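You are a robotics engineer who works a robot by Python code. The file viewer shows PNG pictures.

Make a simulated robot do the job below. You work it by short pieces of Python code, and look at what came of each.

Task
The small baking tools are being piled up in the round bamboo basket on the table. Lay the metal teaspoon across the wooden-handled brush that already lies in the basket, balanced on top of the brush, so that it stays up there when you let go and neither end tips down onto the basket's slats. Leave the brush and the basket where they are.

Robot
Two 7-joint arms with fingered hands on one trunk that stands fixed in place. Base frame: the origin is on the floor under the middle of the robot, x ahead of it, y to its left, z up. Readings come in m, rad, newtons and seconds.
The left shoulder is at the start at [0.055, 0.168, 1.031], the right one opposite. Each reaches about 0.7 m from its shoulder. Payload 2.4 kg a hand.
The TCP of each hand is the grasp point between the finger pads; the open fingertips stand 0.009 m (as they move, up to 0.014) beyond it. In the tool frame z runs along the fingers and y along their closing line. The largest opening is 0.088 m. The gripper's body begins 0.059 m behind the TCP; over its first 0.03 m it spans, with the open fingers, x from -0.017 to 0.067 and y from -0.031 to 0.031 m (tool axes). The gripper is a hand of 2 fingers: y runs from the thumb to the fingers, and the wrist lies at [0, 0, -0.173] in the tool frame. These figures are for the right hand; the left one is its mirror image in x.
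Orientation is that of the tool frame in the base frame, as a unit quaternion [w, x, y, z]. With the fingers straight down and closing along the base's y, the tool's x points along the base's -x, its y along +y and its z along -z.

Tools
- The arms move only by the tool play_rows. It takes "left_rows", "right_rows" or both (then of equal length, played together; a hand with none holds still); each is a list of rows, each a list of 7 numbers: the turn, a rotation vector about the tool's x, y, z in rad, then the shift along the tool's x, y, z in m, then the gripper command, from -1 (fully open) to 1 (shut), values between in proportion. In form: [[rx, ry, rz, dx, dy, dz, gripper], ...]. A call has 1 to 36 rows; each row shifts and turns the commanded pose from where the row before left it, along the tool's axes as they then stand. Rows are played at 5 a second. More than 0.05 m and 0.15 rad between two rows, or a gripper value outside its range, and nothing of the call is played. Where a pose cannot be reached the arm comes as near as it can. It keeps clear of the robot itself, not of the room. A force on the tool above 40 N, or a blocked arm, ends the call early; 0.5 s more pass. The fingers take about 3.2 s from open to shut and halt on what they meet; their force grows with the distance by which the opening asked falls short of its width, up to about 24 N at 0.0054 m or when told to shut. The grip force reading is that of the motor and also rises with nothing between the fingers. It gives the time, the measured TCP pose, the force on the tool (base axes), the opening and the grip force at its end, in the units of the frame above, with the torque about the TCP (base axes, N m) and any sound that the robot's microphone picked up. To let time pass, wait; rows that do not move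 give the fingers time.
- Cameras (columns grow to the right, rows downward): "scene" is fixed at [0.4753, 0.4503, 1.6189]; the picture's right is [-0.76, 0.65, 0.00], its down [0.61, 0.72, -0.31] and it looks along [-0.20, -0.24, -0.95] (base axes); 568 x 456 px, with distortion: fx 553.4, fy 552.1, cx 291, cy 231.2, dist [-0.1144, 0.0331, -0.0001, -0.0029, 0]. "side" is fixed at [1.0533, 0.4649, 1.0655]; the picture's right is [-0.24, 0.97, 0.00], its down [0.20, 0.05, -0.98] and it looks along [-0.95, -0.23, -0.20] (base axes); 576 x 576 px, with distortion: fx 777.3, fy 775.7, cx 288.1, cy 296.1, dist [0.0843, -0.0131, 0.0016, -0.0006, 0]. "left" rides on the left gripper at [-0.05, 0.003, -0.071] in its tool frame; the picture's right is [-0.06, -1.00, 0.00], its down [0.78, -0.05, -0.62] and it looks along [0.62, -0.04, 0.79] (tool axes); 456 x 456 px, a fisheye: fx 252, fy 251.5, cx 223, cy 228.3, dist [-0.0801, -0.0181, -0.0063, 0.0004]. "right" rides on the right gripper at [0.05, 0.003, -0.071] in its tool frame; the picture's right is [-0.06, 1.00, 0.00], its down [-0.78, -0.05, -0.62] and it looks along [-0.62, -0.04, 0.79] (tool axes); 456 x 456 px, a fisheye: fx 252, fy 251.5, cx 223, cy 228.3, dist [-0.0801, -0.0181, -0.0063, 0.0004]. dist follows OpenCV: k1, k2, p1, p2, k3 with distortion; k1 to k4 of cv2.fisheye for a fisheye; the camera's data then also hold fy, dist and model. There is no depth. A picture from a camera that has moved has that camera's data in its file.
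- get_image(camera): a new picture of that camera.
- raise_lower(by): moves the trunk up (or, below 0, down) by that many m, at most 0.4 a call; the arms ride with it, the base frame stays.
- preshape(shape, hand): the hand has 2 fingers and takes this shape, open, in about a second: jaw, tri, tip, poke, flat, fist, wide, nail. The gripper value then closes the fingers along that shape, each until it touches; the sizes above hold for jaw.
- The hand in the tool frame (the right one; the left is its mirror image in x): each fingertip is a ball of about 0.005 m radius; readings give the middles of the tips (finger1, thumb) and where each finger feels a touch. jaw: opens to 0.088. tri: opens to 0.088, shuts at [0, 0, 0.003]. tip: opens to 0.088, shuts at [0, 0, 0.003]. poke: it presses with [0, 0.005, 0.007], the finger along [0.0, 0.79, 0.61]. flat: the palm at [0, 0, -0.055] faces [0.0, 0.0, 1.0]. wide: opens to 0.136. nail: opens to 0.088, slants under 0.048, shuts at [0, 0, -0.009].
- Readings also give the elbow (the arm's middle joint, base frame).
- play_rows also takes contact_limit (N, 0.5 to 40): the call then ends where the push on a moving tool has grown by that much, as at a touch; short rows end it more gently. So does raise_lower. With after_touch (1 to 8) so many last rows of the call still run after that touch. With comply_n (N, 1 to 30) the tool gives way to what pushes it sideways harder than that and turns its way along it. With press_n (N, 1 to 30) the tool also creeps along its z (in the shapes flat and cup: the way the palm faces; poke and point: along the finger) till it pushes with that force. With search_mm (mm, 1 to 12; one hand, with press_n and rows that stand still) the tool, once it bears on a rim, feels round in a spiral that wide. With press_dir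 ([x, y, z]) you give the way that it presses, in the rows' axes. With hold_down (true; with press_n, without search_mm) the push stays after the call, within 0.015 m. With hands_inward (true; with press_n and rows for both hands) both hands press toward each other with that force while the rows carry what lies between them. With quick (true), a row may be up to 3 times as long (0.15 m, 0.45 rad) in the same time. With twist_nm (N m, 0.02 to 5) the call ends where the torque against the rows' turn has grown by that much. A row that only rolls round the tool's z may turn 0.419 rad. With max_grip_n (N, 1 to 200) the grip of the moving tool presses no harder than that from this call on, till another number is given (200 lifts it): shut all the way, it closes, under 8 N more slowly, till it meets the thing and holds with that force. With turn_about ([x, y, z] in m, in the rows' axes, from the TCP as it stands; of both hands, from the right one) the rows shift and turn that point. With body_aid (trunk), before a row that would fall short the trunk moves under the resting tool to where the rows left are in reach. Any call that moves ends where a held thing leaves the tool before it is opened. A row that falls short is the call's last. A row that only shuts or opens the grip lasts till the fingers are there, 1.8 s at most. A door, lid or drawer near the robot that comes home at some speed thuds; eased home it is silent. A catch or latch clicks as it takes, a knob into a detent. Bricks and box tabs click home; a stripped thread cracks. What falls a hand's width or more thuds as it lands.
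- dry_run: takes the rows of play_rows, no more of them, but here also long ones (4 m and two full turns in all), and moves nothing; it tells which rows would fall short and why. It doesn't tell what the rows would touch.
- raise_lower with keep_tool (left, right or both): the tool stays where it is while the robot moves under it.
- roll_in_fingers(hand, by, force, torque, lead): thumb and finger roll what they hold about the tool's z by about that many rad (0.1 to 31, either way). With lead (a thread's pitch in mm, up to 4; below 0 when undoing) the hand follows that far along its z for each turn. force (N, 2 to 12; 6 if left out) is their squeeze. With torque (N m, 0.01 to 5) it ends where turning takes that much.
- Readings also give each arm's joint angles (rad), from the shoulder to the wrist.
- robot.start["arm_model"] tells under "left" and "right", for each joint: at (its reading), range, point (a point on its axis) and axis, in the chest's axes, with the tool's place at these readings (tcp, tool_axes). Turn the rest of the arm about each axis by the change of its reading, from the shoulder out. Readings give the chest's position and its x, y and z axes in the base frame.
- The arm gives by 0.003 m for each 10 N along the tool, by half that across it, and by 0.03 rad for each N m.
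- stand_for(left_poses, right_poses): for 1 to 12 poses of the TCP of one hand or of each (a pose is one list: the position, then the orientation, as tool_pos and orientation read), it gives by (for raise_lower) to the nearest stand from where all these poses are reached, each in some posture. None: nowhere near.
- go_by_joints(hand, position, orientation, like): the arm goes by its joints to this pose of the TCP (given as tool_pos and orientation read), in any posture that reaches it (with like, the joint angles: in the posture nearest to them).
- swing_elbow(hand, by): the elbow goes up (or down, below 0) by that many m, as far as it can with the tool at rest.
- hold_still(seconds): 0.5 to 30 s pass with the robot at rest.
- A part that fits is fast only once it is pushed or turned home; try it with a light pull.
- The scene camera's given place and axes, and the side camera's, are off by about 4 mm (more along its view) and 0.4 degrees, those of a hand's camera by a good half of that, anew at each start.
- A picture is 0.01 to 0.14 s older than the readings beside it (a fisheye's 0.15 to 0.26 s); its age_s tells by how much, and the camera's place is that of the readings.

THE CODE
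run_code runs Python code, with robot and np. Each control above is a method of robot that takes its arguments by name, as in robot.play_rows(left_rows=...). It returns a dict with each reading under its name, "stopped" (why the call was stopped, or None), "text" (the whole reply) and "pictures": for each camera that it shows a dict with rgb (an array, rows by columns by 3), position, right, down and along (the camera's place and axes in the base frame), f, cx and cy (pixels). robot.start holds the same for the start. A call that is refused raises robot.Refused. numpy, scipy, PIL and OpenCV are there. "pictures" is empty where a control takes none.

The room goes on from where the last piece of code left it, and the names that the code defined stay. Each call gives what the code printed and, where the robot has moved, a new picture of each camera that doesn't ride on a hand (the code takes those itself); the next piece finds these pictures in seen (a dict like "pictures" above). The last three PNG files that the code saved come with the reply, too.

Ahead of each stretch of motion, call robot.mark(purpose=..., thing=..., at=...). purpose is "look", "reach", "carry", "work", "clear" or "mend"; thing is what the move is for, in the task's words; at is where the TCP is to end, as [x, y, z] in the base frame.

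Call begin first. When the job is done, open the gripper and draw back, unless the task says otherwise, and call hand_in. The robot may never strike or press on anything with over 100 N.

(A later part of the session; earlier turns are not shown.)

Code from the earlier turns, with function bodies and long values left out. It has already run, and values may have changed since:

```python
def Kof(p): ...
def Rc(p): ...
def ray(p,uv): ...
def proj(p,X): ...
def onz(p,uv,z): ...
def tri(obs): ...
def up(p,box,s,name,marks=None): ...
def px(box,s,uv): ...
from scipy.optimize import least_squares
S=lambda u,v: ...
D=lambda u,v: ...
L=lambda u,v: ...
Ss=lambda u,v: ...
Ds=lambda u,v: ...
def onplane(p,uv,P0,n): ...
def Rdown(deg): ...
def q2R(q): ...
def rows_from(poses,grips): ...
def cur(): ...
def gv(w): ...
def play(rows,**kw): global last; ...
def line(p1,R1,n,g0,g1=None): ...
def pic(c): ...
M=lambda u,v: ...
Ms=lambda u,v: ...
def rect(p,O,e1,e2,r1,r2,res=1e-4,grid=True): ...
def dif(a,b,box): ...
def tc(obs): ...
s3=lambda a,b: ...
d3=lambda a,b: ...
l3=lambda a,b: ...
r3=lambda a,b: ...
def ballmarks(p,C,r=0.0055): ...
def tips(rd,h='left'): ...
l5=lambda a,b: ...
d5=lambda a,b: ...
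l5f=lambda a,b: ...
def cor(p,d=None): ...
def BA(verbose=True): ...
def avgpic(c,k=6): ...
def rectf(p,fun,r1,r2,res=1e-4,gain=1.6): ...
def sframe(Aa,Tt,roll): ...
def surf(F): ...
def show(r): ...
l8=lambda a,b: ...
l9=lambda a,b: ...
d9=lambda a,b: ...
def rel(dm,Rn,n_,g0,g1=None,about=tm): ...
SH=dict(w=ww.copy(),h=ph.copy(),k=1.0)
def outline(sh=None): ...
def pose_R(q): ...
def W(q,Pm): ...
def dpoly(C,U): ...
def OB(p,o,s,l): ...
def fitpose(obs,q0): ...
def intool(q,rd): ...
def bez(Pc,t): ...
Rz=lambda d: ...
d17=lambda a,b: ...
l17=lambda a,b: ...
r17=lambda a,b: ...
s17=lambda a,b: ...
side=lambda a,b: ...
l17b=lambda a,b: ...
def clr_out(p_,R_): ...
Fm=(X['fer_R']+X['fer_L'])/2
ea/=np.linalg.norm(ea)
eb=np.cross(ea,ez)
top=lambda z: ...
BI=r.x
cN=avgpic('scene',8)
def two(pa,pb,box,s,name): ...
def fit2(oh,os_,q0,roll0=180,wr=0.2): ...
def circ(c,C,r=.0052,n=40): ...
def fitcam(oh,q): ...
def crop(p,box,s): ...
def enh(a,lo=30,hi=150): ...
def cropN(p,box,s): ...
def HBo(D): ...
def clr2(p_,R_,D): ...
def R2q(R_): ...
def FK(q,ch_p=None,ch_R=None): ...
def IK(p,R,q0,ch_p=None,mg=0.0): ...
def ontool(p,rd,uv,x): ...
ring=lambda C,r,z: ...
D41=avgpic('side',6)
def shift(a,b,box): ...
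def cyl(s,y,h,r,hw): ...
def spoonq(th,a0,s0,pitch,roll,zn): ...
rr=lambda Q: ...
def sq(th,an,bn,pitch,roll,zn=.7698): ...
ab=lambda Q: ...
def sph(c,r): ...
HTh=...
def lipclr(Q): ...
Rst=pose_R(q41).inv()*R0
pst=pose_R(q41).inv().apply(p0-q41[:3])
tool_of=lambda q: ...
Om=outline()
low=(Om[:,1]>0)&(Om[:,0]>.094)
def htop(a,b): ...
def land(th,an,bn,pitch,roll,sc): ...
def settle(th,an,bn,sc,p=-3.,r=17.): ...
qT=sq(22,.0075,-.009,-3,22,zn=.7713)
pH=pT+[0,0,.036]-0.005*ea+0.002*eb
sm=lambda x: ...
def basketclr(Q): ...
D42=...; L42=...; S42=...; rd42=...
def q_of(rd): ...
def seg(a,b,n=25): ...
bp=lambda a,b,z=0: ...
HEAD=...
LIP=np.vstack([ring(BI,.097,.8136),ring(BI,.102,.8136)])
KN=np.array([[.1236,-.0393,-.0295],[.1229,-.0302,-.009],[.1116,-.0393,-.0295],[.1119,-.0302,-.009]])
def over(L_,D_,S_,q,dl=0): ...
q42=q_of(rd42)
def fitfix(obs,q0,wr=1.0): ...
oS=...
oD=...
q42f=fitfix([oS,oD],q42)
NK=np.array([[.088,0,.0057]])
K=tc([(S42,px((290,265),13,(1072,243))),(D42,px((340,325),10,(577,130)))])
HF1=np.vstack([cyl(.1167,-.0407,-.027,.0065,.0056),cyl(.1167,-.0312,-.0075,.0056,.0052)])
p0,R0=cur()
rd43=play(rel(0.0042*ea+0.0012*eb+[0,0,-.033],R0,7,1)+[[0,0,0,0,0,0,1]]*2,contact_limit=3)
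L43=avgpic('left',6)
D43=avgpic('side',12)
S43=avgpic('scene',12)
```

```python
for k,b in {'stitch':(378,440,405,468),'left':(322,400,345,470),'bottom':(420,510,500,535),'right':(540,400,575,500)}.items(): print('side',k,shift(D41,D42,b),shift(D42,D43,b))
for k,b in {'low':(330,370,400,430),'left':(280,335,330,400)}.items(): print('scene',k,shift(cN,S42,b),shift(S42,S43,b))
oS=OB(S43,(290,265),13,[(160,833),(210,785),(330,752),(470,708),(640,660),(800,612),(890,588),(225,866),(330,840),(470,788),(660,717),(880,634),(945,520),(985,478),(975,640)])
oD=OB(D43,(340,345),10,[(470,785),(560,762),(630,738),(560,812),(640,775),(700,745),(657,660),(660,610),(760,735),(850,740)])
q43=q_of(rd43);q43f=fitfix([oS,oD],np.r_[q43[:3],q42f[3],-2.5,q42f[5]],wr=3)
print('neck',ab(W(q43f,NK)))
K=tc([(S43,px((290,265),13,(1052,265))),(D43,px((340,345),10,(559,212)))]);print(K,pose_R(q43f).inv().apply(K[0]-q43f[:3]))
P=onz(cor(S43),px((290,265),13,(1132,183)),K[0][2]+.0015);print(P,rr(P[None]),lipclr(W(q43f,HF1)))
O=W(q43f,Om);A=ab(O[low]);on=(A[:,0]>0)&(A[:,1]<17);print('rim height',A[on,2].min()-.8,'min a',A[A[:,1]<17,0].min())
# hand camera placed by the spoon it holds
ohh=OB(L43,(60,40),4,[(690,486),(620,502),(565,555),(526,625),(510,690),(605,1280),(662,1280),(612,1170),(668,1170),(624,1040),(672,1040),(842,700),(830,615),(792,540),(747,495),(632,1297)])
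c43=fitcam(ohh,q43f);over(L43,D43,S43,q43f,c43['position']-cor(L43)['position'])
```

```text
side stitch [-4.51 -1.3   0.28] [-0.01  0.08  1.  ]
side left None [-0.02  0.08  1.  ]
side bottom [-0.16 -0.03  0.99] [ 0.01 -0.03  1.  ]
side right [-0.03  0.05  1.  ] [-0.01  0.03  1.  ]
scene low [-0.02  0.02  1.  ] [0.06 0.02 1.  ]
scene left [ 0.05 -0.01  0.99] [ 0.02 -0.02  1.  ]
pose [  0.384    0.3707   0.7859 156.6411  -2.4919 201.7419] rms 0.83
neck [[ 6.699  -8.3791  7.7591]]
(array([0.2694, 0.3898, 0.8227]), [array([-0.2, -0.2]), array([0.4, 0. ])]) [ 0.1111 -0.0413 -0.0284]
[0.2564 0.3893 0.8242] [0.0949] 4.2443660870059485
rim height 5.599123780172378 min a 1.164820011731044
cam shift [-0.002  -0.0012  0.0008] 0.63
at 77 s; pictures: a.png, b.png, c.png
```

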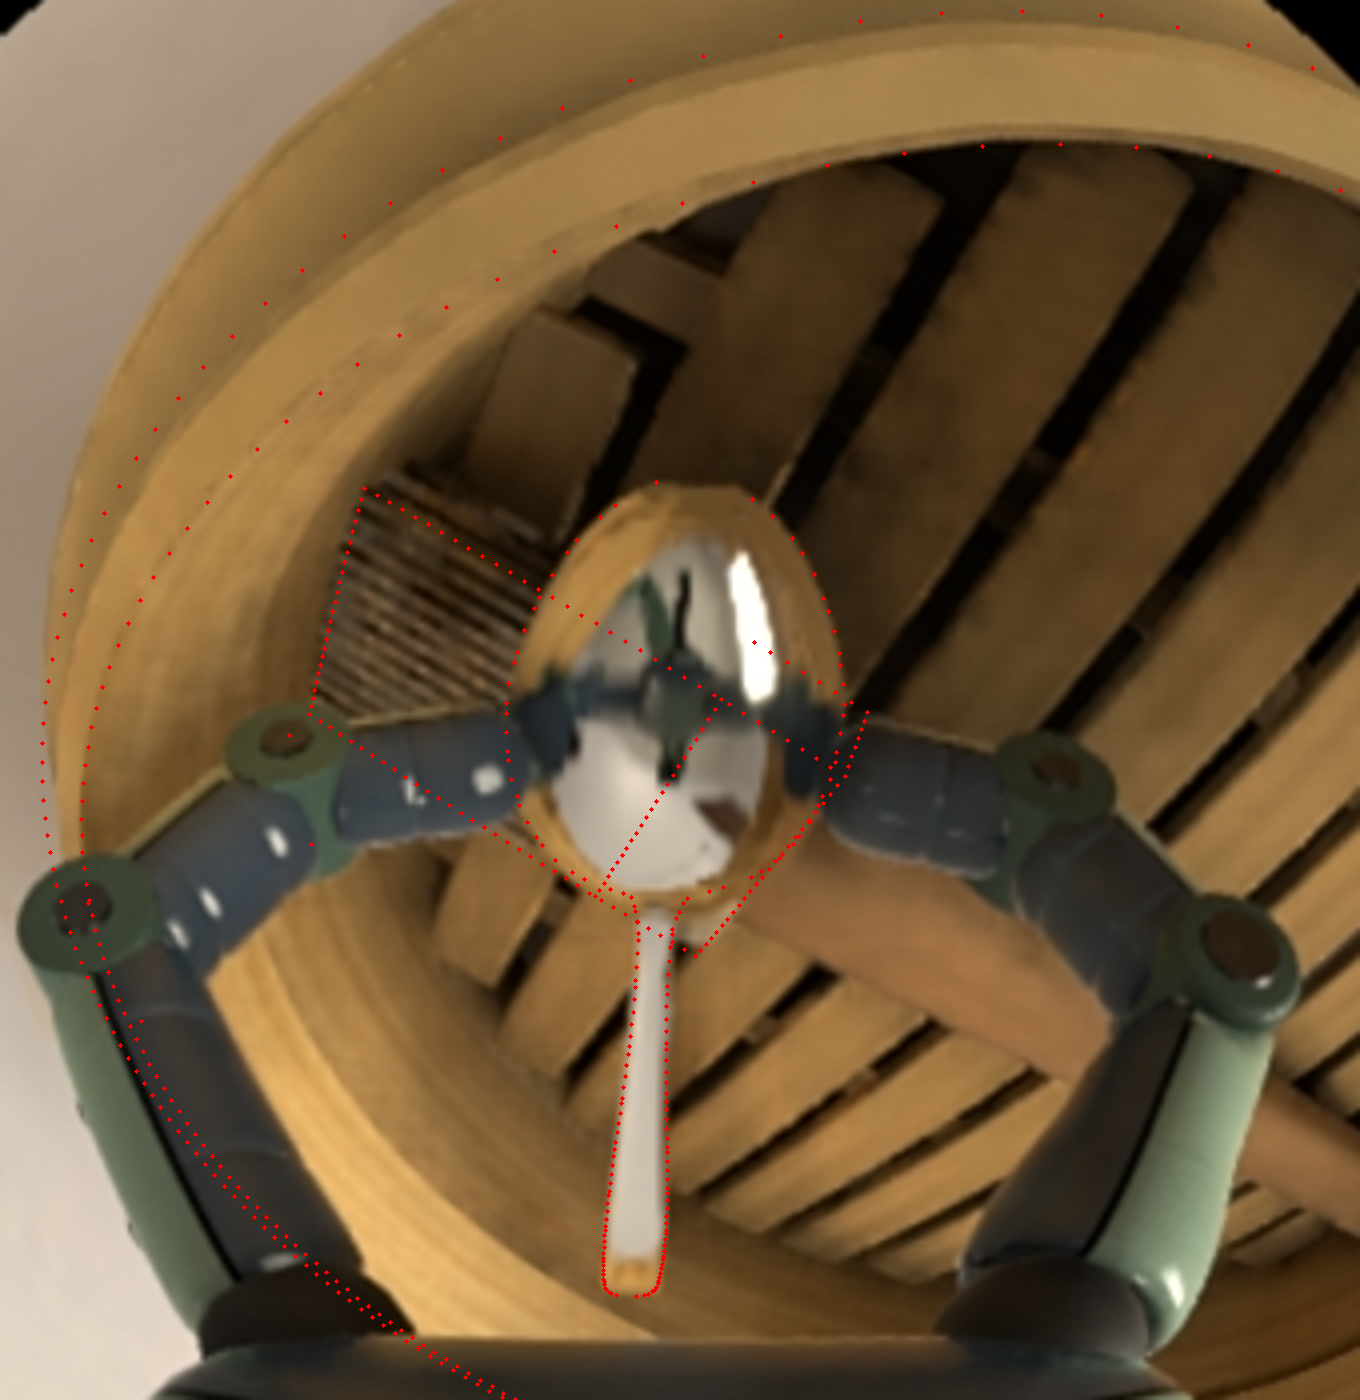

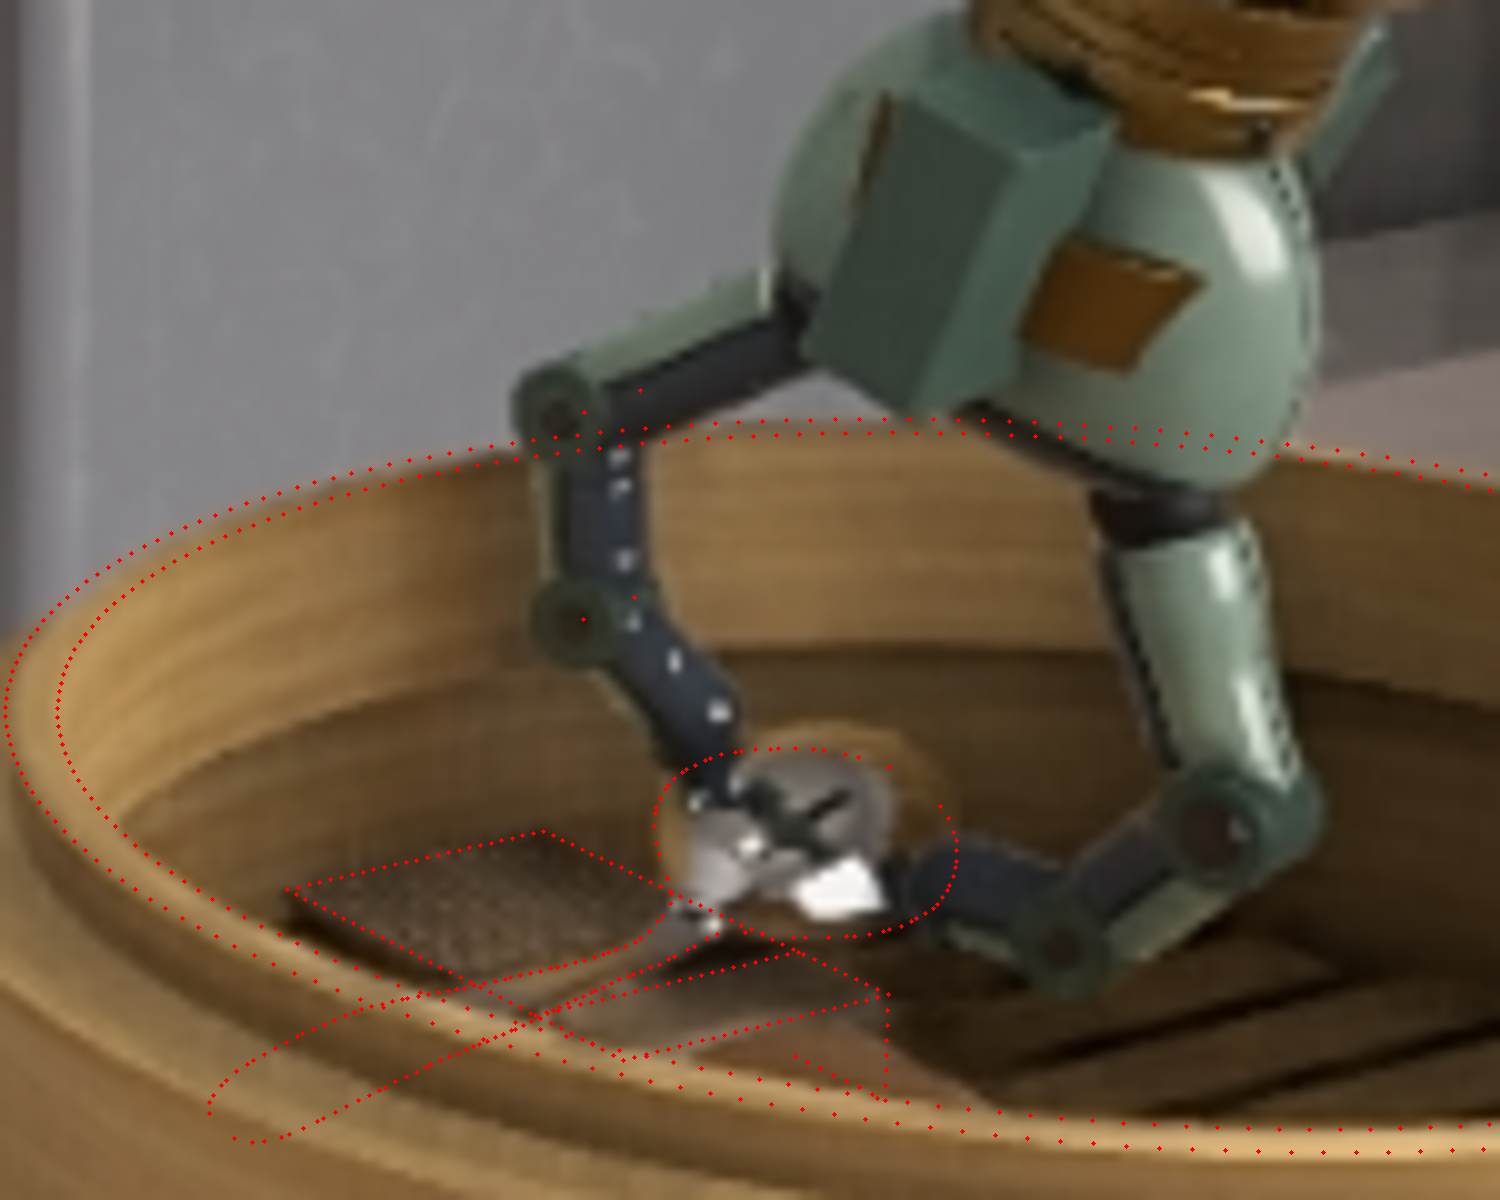

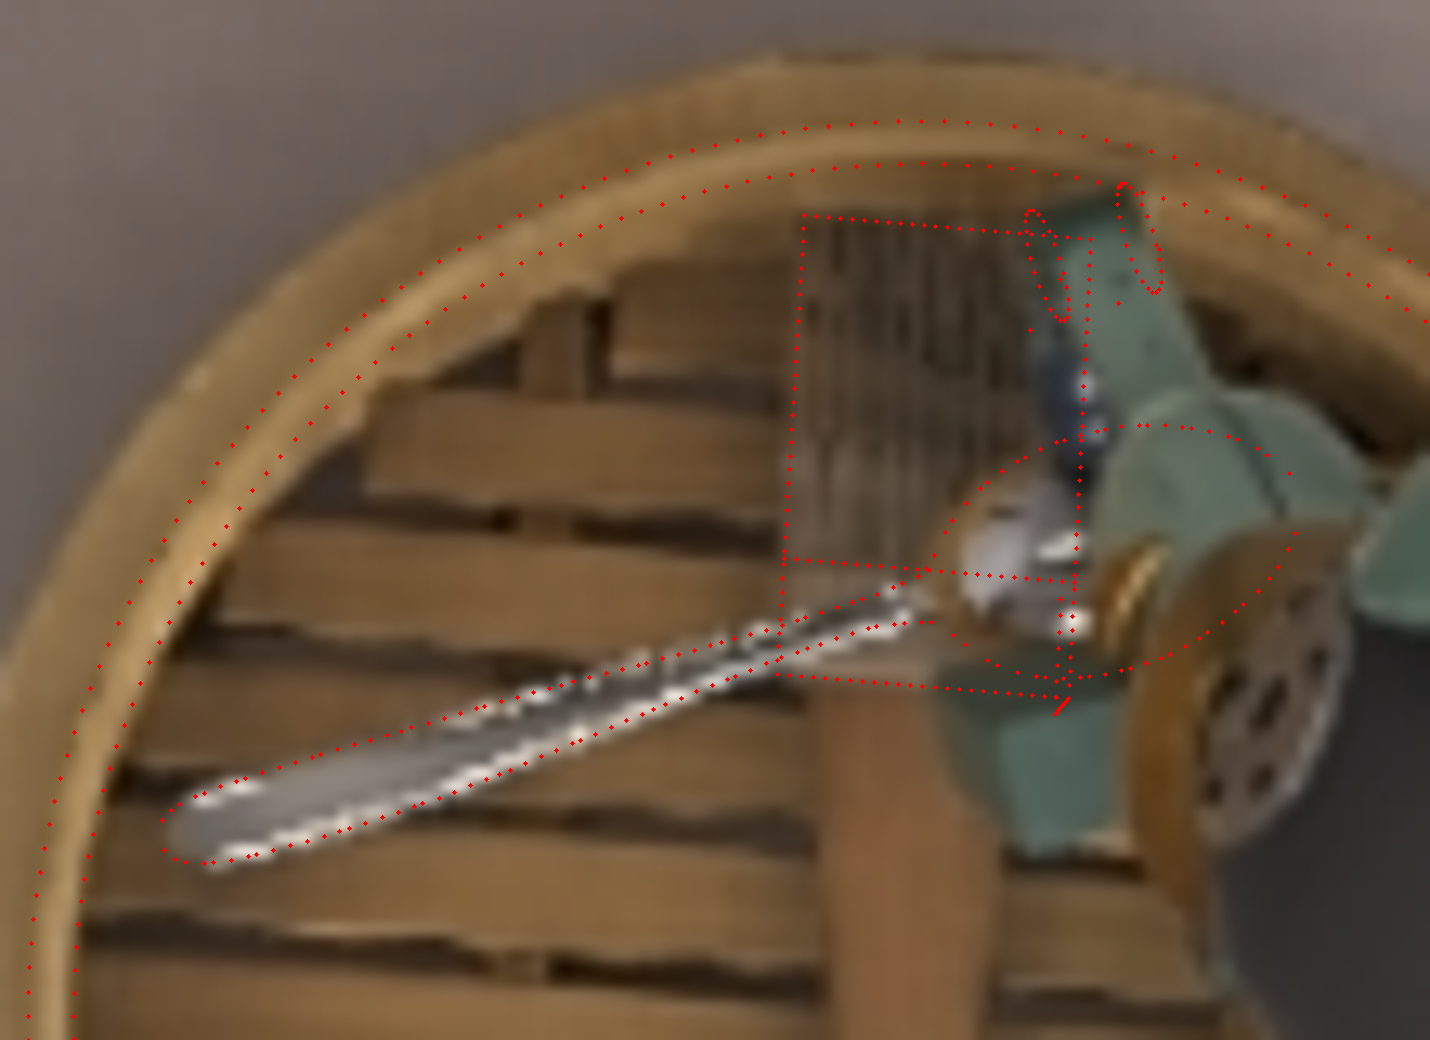

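```python
p0,R0=cur()
rd44=play(rel(0.0008*ea-0.0006*eb+[0,0,-.0056],R0,4,1)+[[0,0,0,0,0,0,1]]*2,contact_limit=2)
L44=avgpic('left',6);D44=avgpic('side',12);S44=avgpic('scene',12)
up(L44,(60,40,400,390),4,'a.png');up(D44,(370,385,470,445),15,'b.png');up(S44,(290,265,400,345),13,'c.png');print(ab(W(q_of(rd44),NK)))
print('hand in side',shift(D43,D44,(420,335,470,362)),'scene',shift(S43,S44,(376,297,400,335)))
```

```text
time_s: 78.1
left_tool_pos: [0.2758, 0.412, 0.7725]
left_orientation: [0.175, 0.961, -0.211, -0.034]
left_contact_force: [-0.2, 0.0, -0.2]
left_mean force: [-0.01, 0.1, -0.12]
left_torque: [-0.02, -0.01, 0.01]
left_gripper_width: 0.0229
left_grip_force: 5.4
left_fingertips: [[0.0006, 0.017, -0.0096], [-0.0003, -0.0175, -0.0086]]
left_touch: [[0.0009, 0.0136, -0.0063], [0.0006, -0.0143, -0.0046]]
left_joint angles: [-0.045, 2.143, -0.567, 1.723, -0.593, 1.033, 0.7]
left joints allow a turn about the tool's z of: [4.014, -2.967]
[[ 8.7721 -9.8978  2.3107]]
hand in side [-2.63  5.41  1.  ] scene [-2.1  -0.28  0.98]
at 78 s; pictures: scene, side, a.png, b.png, c.png
```

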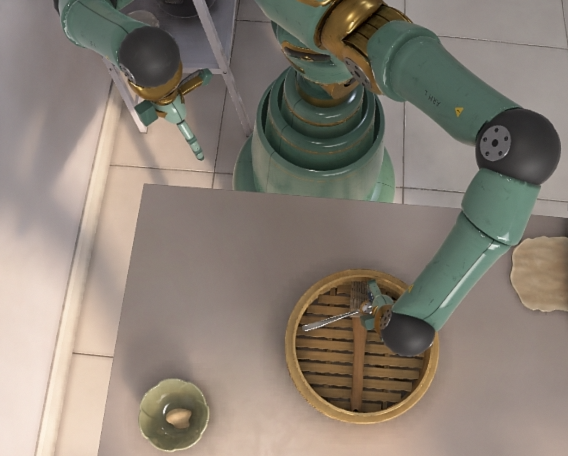

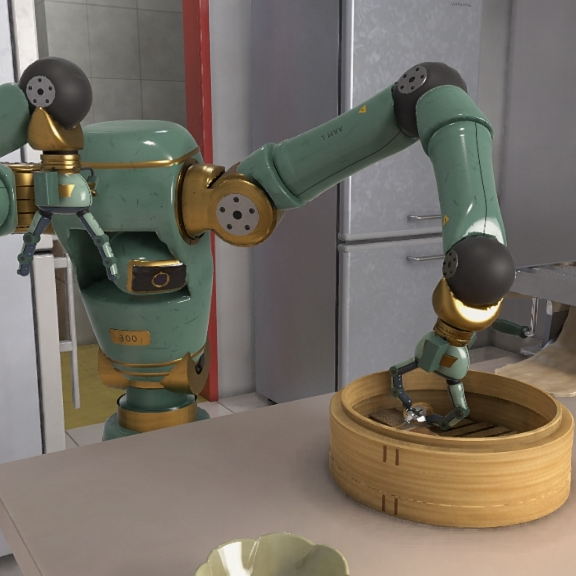

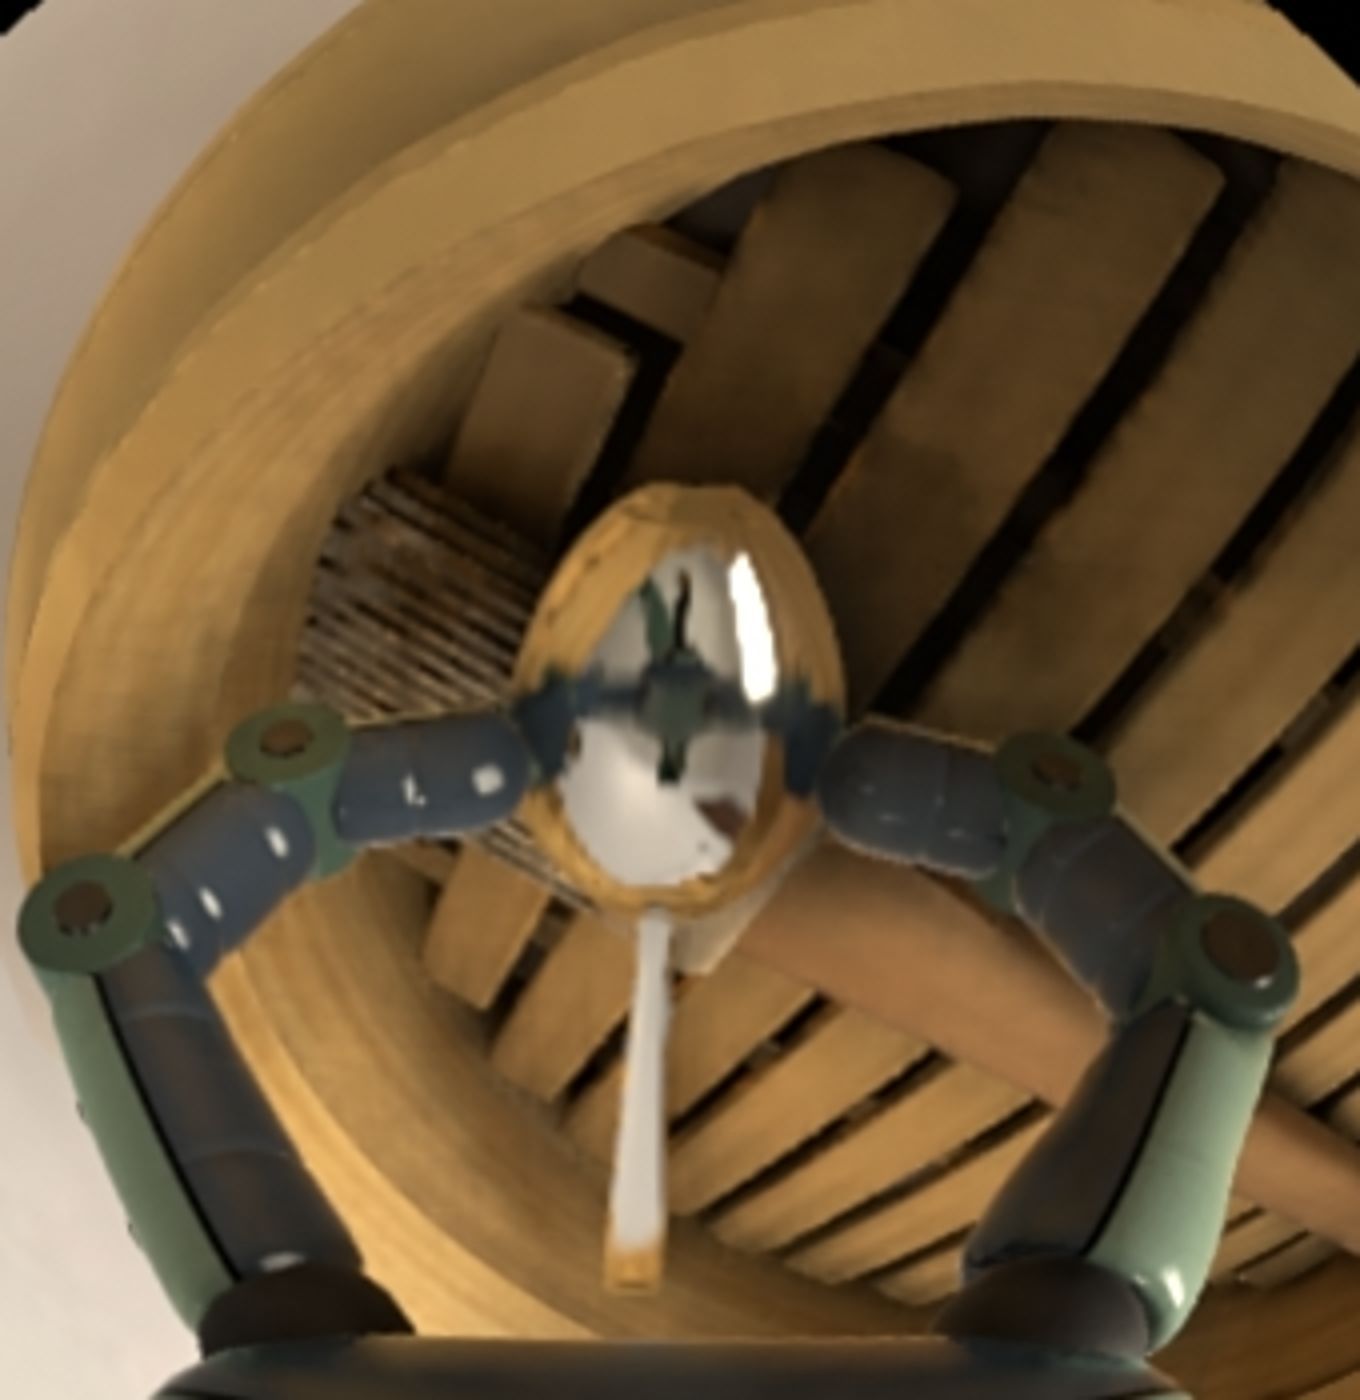

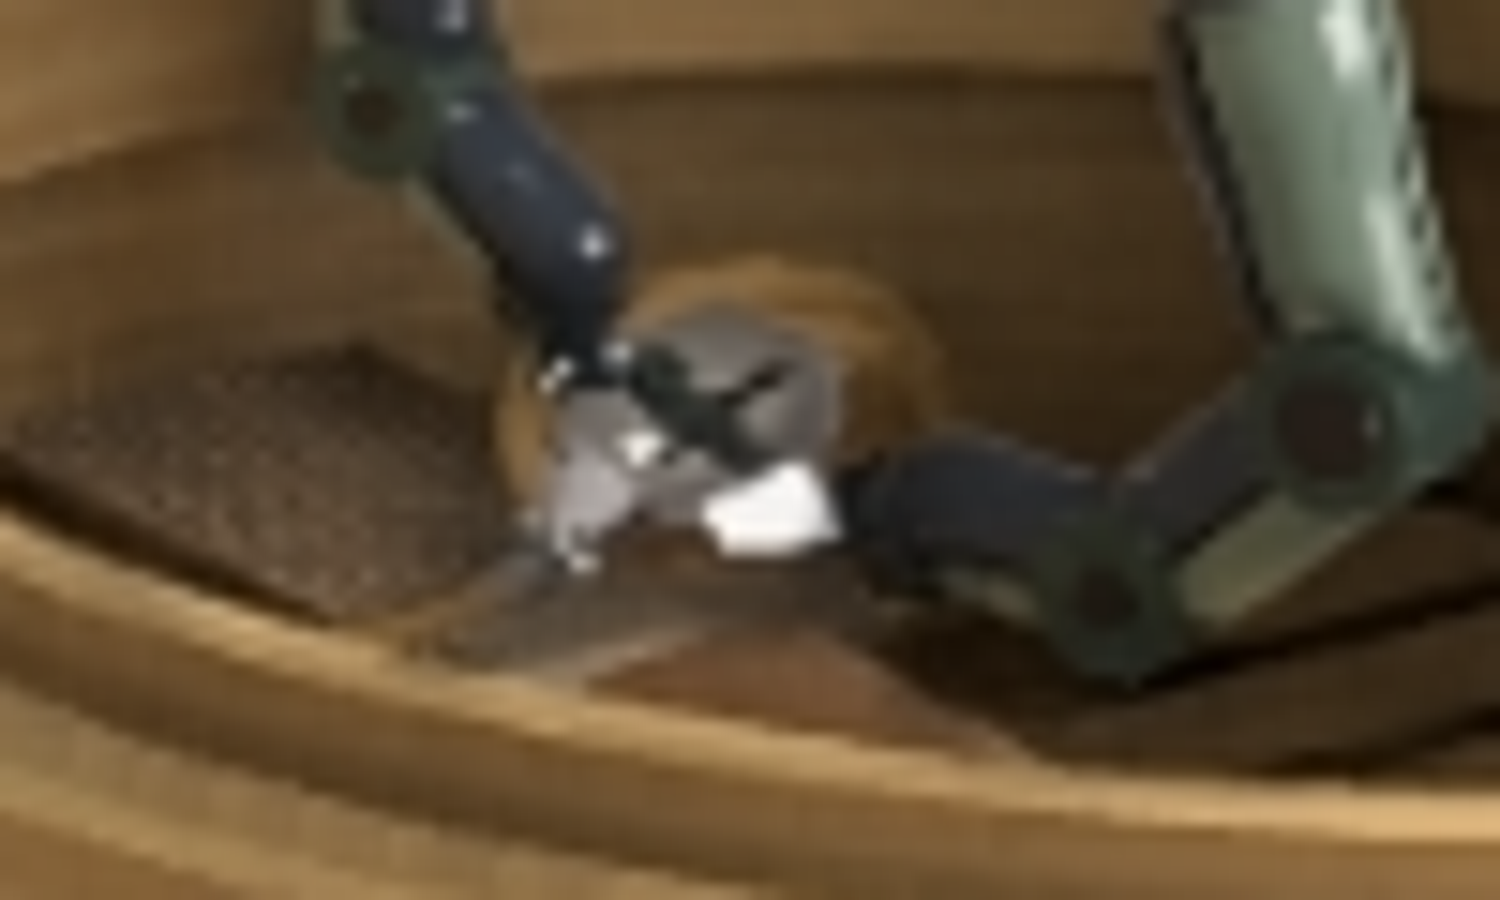

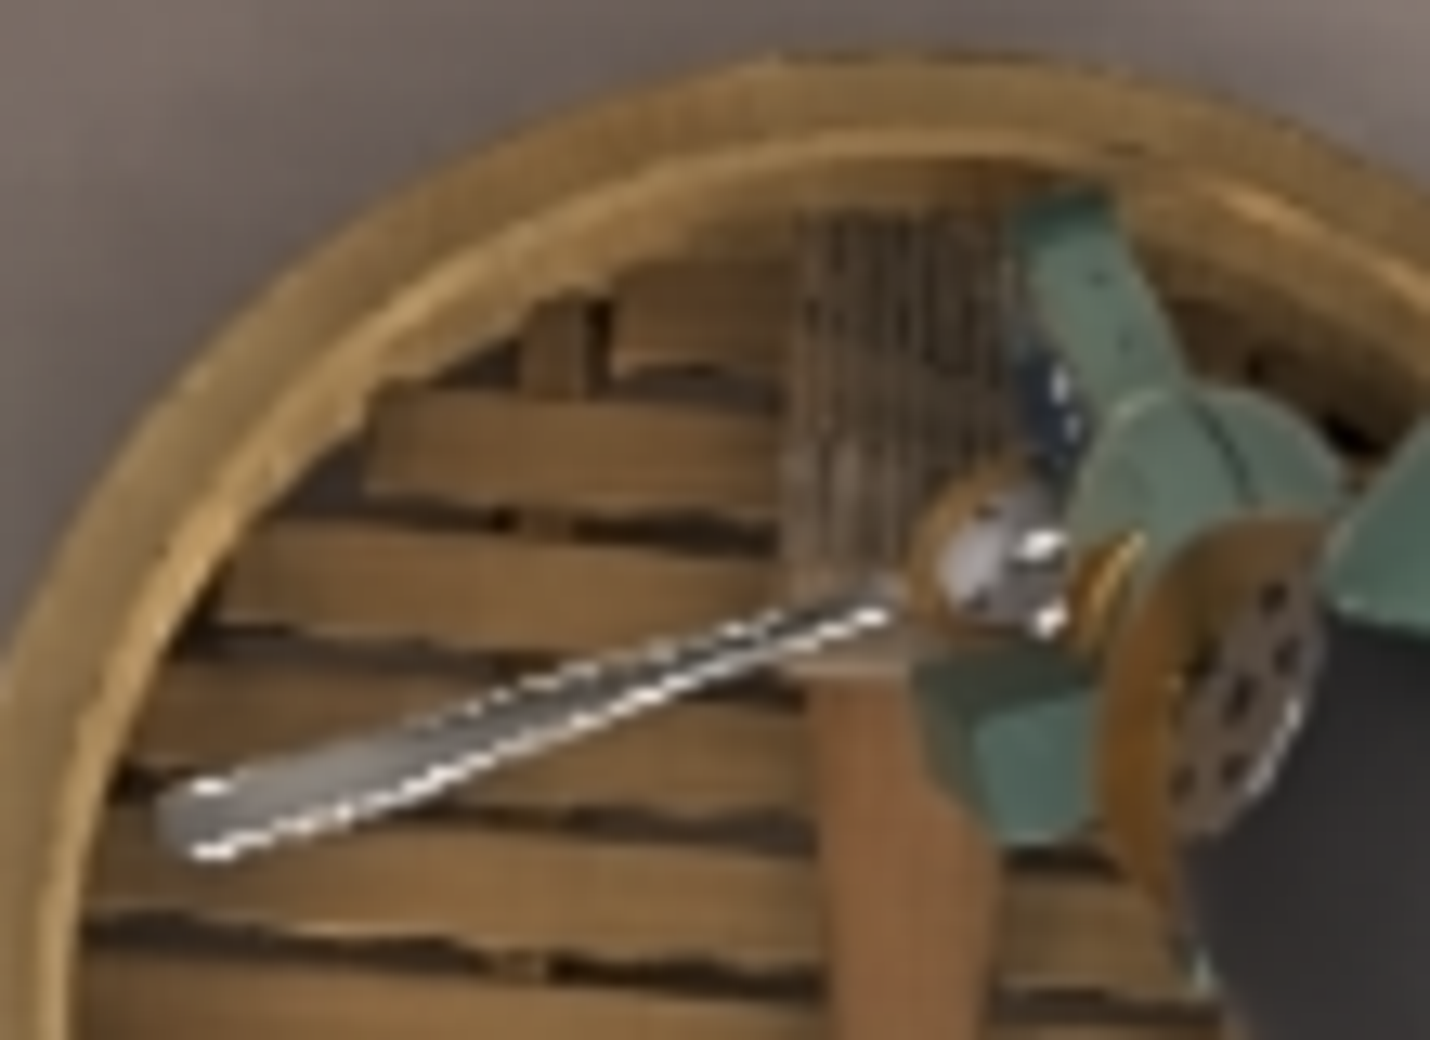

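```python
def moved(Da,Db,Sa,Sb,q):
    Ph=W(q,np.array([.113,0,-.075]));Pw=W(q,np.array([.11,0,-.085]))
    u=shift(Da,Db,(420,338,470,365))[:2];v=shift(Sa,Sb,(364,297,386,330))[:2]
    f=lambda d:np.r_[proj(cor(Da),Ph+d)-proj(cor(Da),Ph)-u,proj(cor(Sa),Pw+d)-proj(cor(Sa),Pw)-v]
    r=least_squares(f,np.zeros(3),x_scale=1e-3);print('moved',r.x,r.fun.round(2));return r.x
q44=q43f.copy();q44[:3]+=moved(D43,D44,S43,S44,q43f)
def report(q):
    O=W(q,Om);A=ab(O[low]);on=(A[:,0]>0)&(A[:,1]<17);T=ab(W(q,HTh))
    print('neck',ab(W(q,NK)),'rim gap %.1f, min a %.1f'%(A[on,2].min()-.8,A[A[:,1]<17,0].min()),'knuckle %.1f end %.1f thumb b %.1f'%(lipclr(W(q,HF1)),lipclr(O),T[:,1].min()))
report(q44)
c44=fitcam((L44,ohh[1]),q44);over(L44,D44,S44,q44,c44['position']-cor(L44)['position'])
print(shift(L43,L44,(205,345,232,368)),shift(L43,L44,(195,195,265,265)))
for k,b in {'low':(330,370,400,430),'left':(280,335,330,400),'brush':(345,340,375,415)}.items(): print('scene',k,shift(S43,S44,b))
```

```text
moved [ 0.0001 -0.0022 -0.0058] [ 0.15  0.01 -0.14 -0.15]
neck [[  8.1796 -10.0254   1.9563]] rim gap -0.4, min a 2.6 knuckle 0.6 end 4.7 thumb b 19.0
cam shift [-0.0023 -0.0007  0.0018] 0.65
[ 0.23 -1.92  0.96] [-0.02 -0.1   0.99]
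scene low [-0.06 -0.01  1.  ]
scene left [0.01 0.   1.  ]
scene brush [-0.   -0.03  1.  ]
at 78 s; pictures: a.png, b.png, c.png
```

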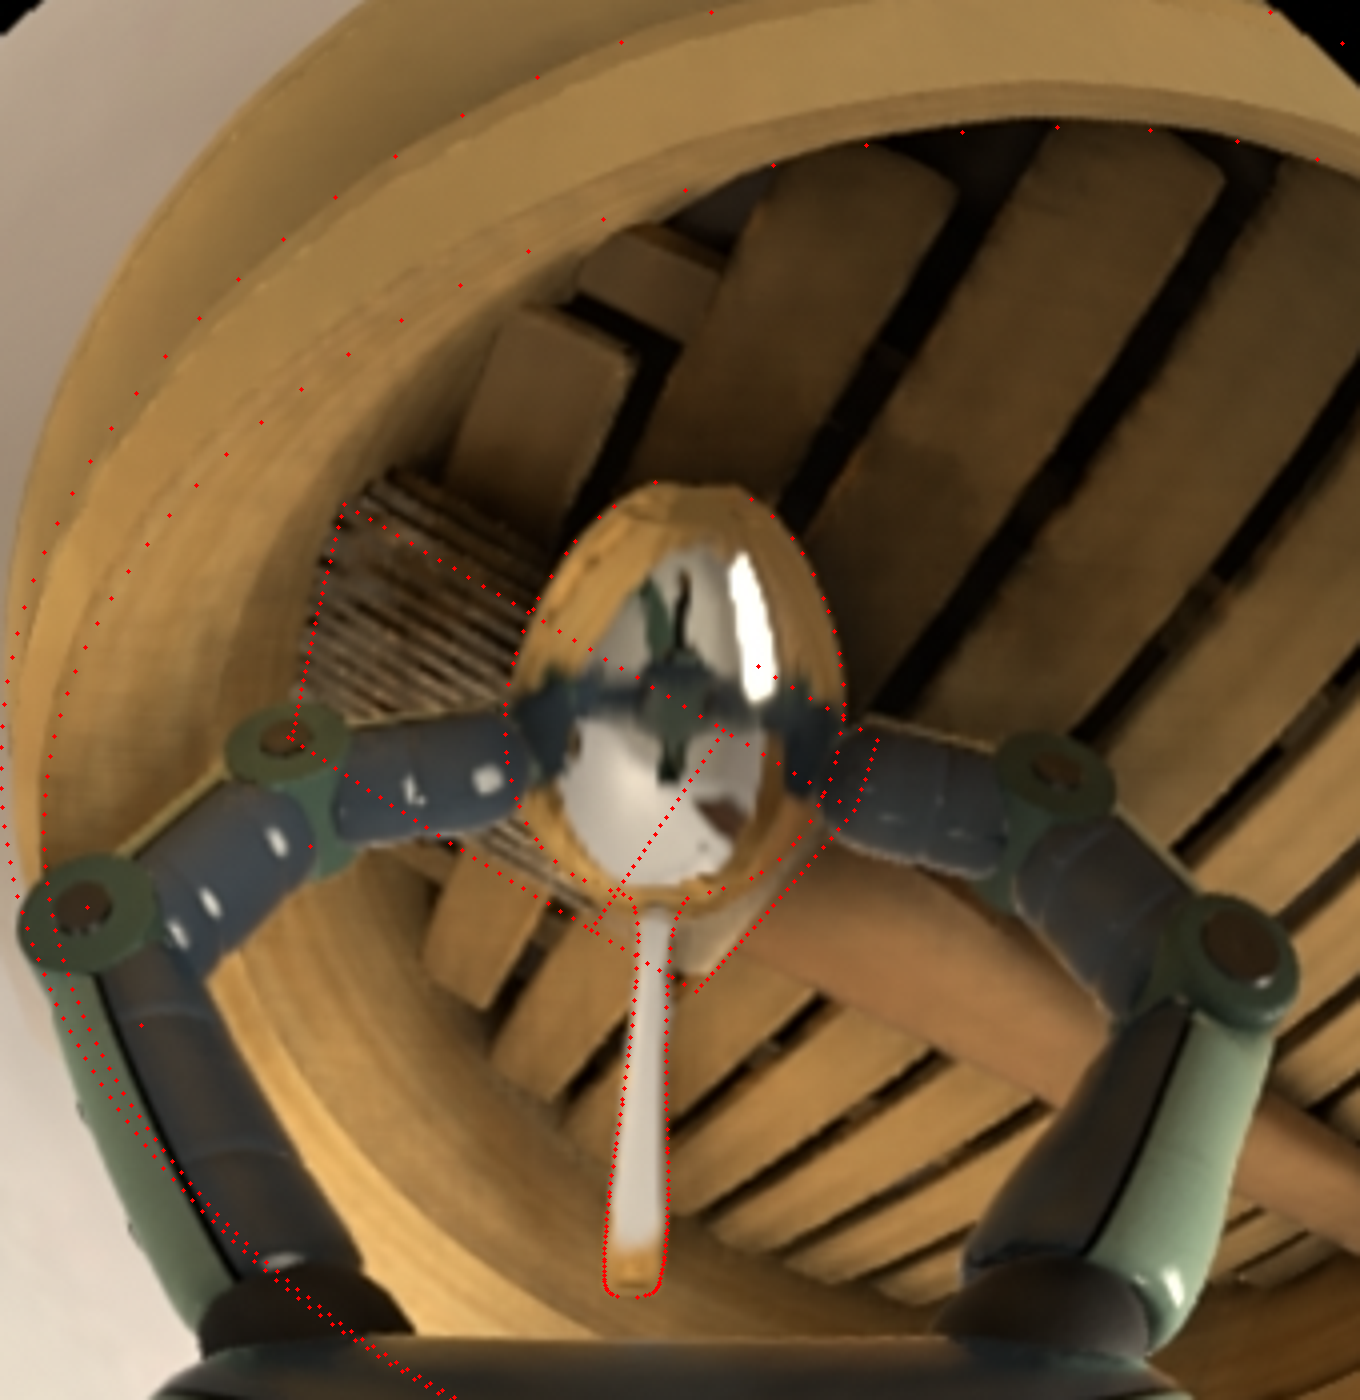

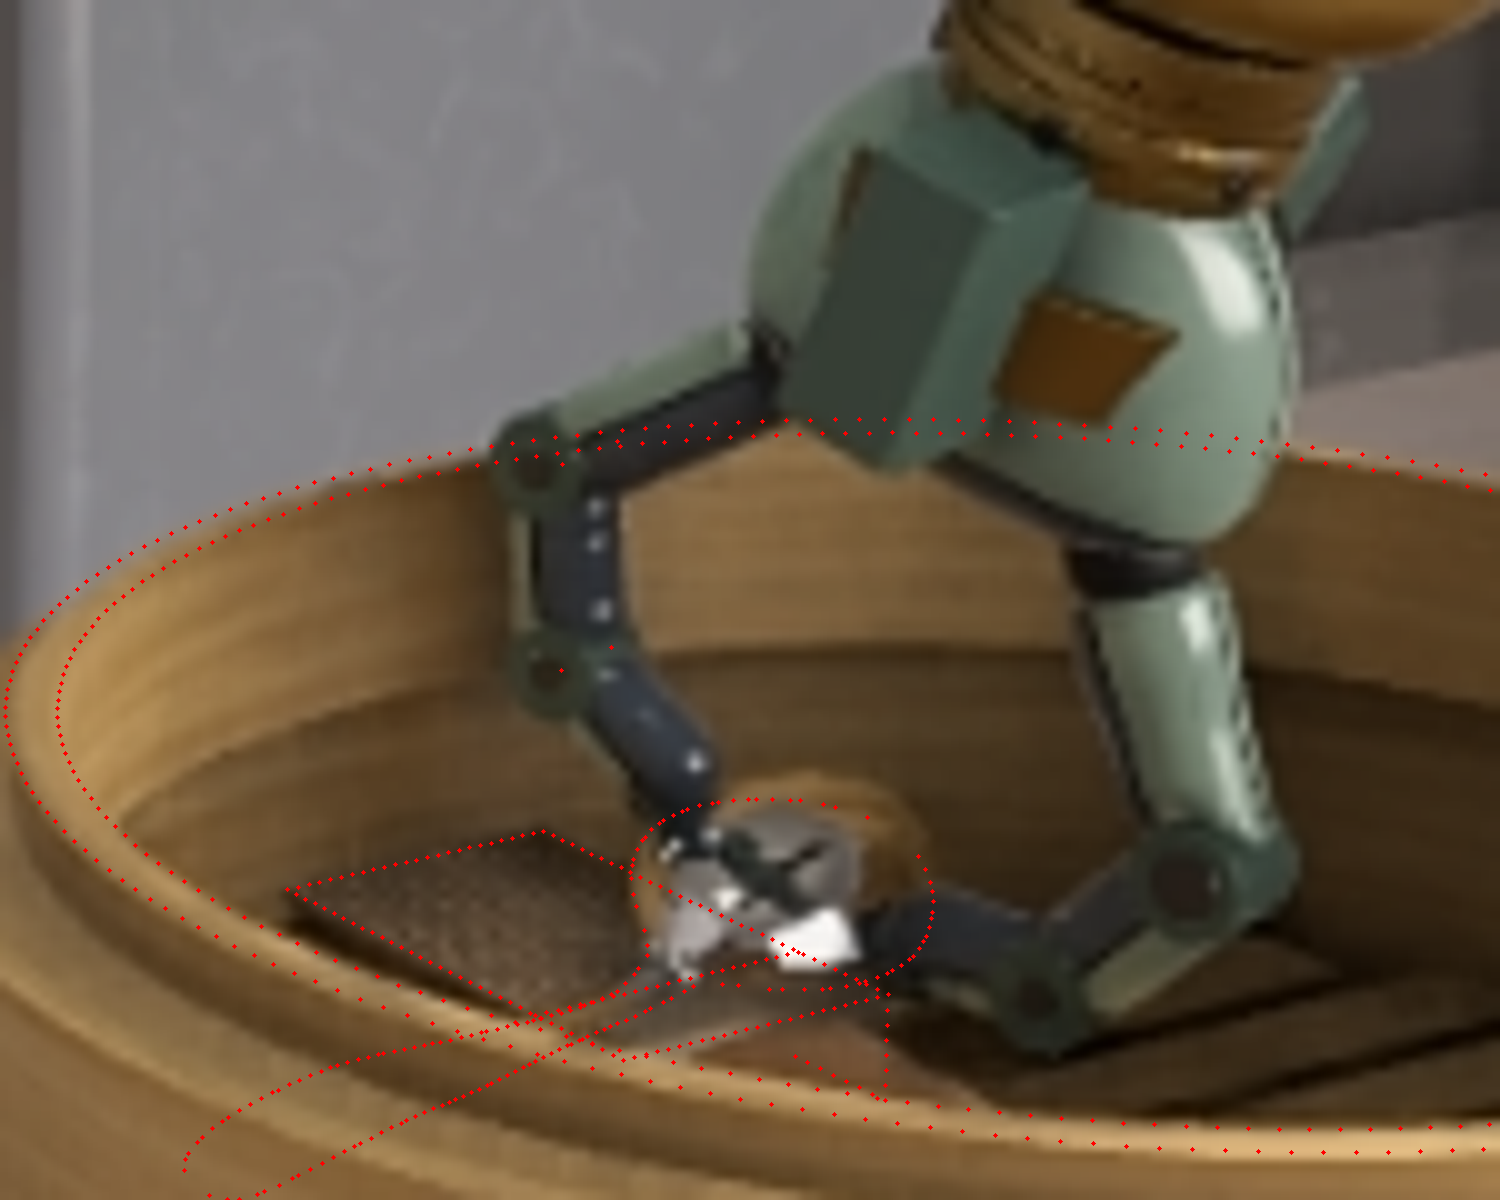

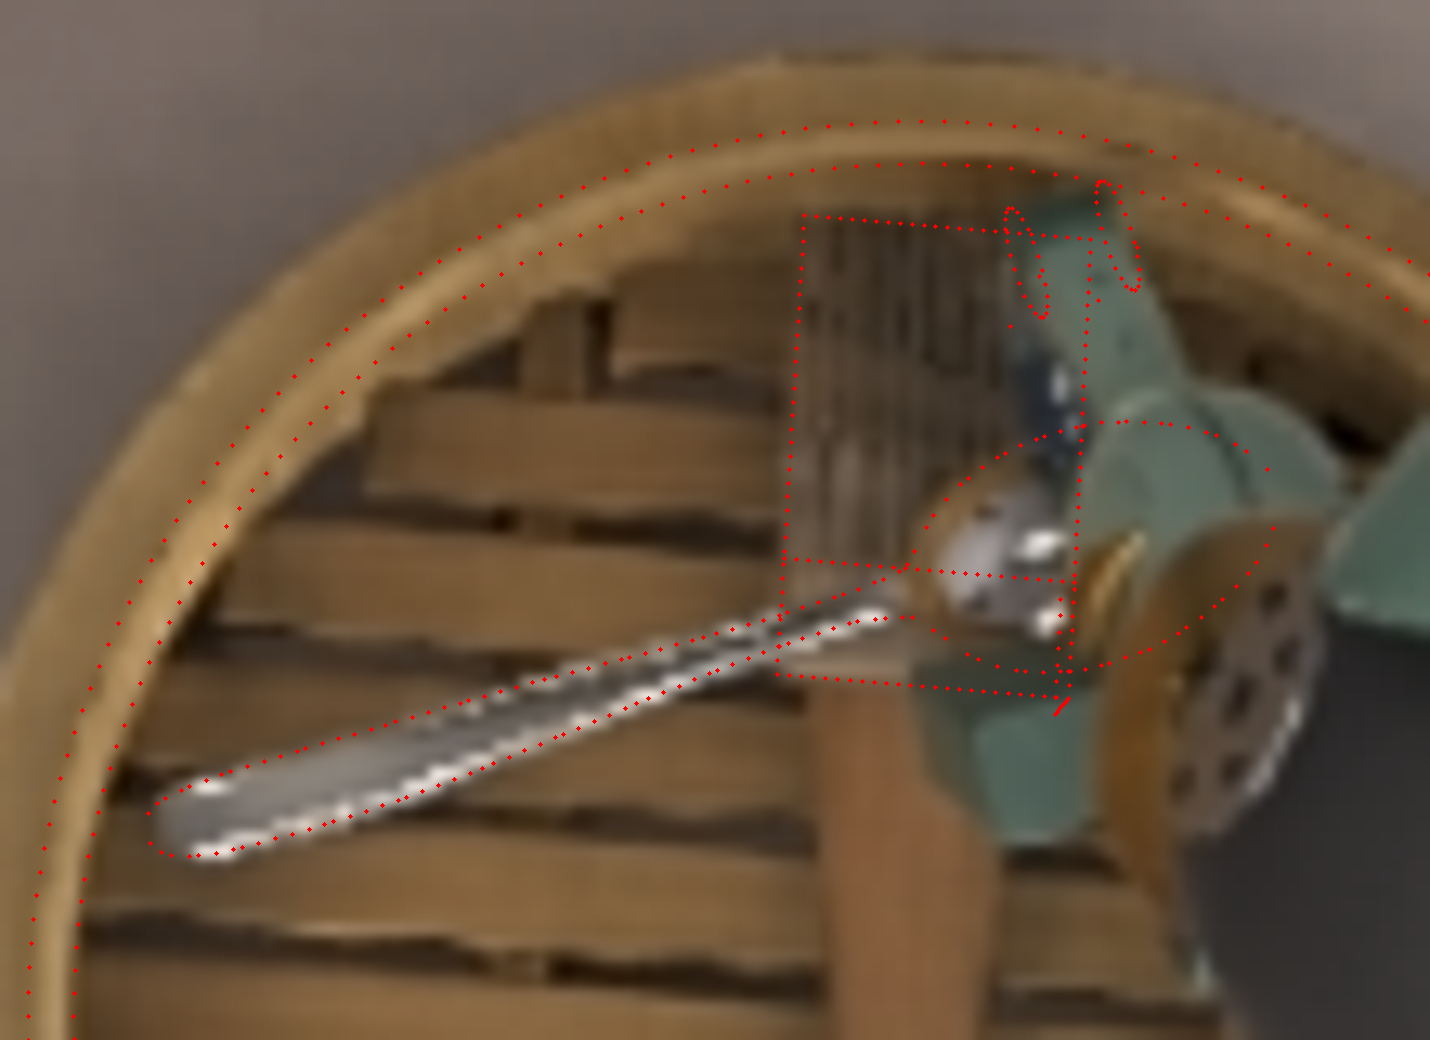

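```python
L=avgpic('left',3);D=avgpic('side',4);S=avgpic('scene',4)
up(L,(60,40,400,390),3,'/tmp/a.png');up(D,(340,345,490,455),8,'/tmp/b.png');up(S,(280,262,445,430),6,'/tmp/c.png')
```

```text
at 78 s; pictures: a.png, b.png, c.png
```

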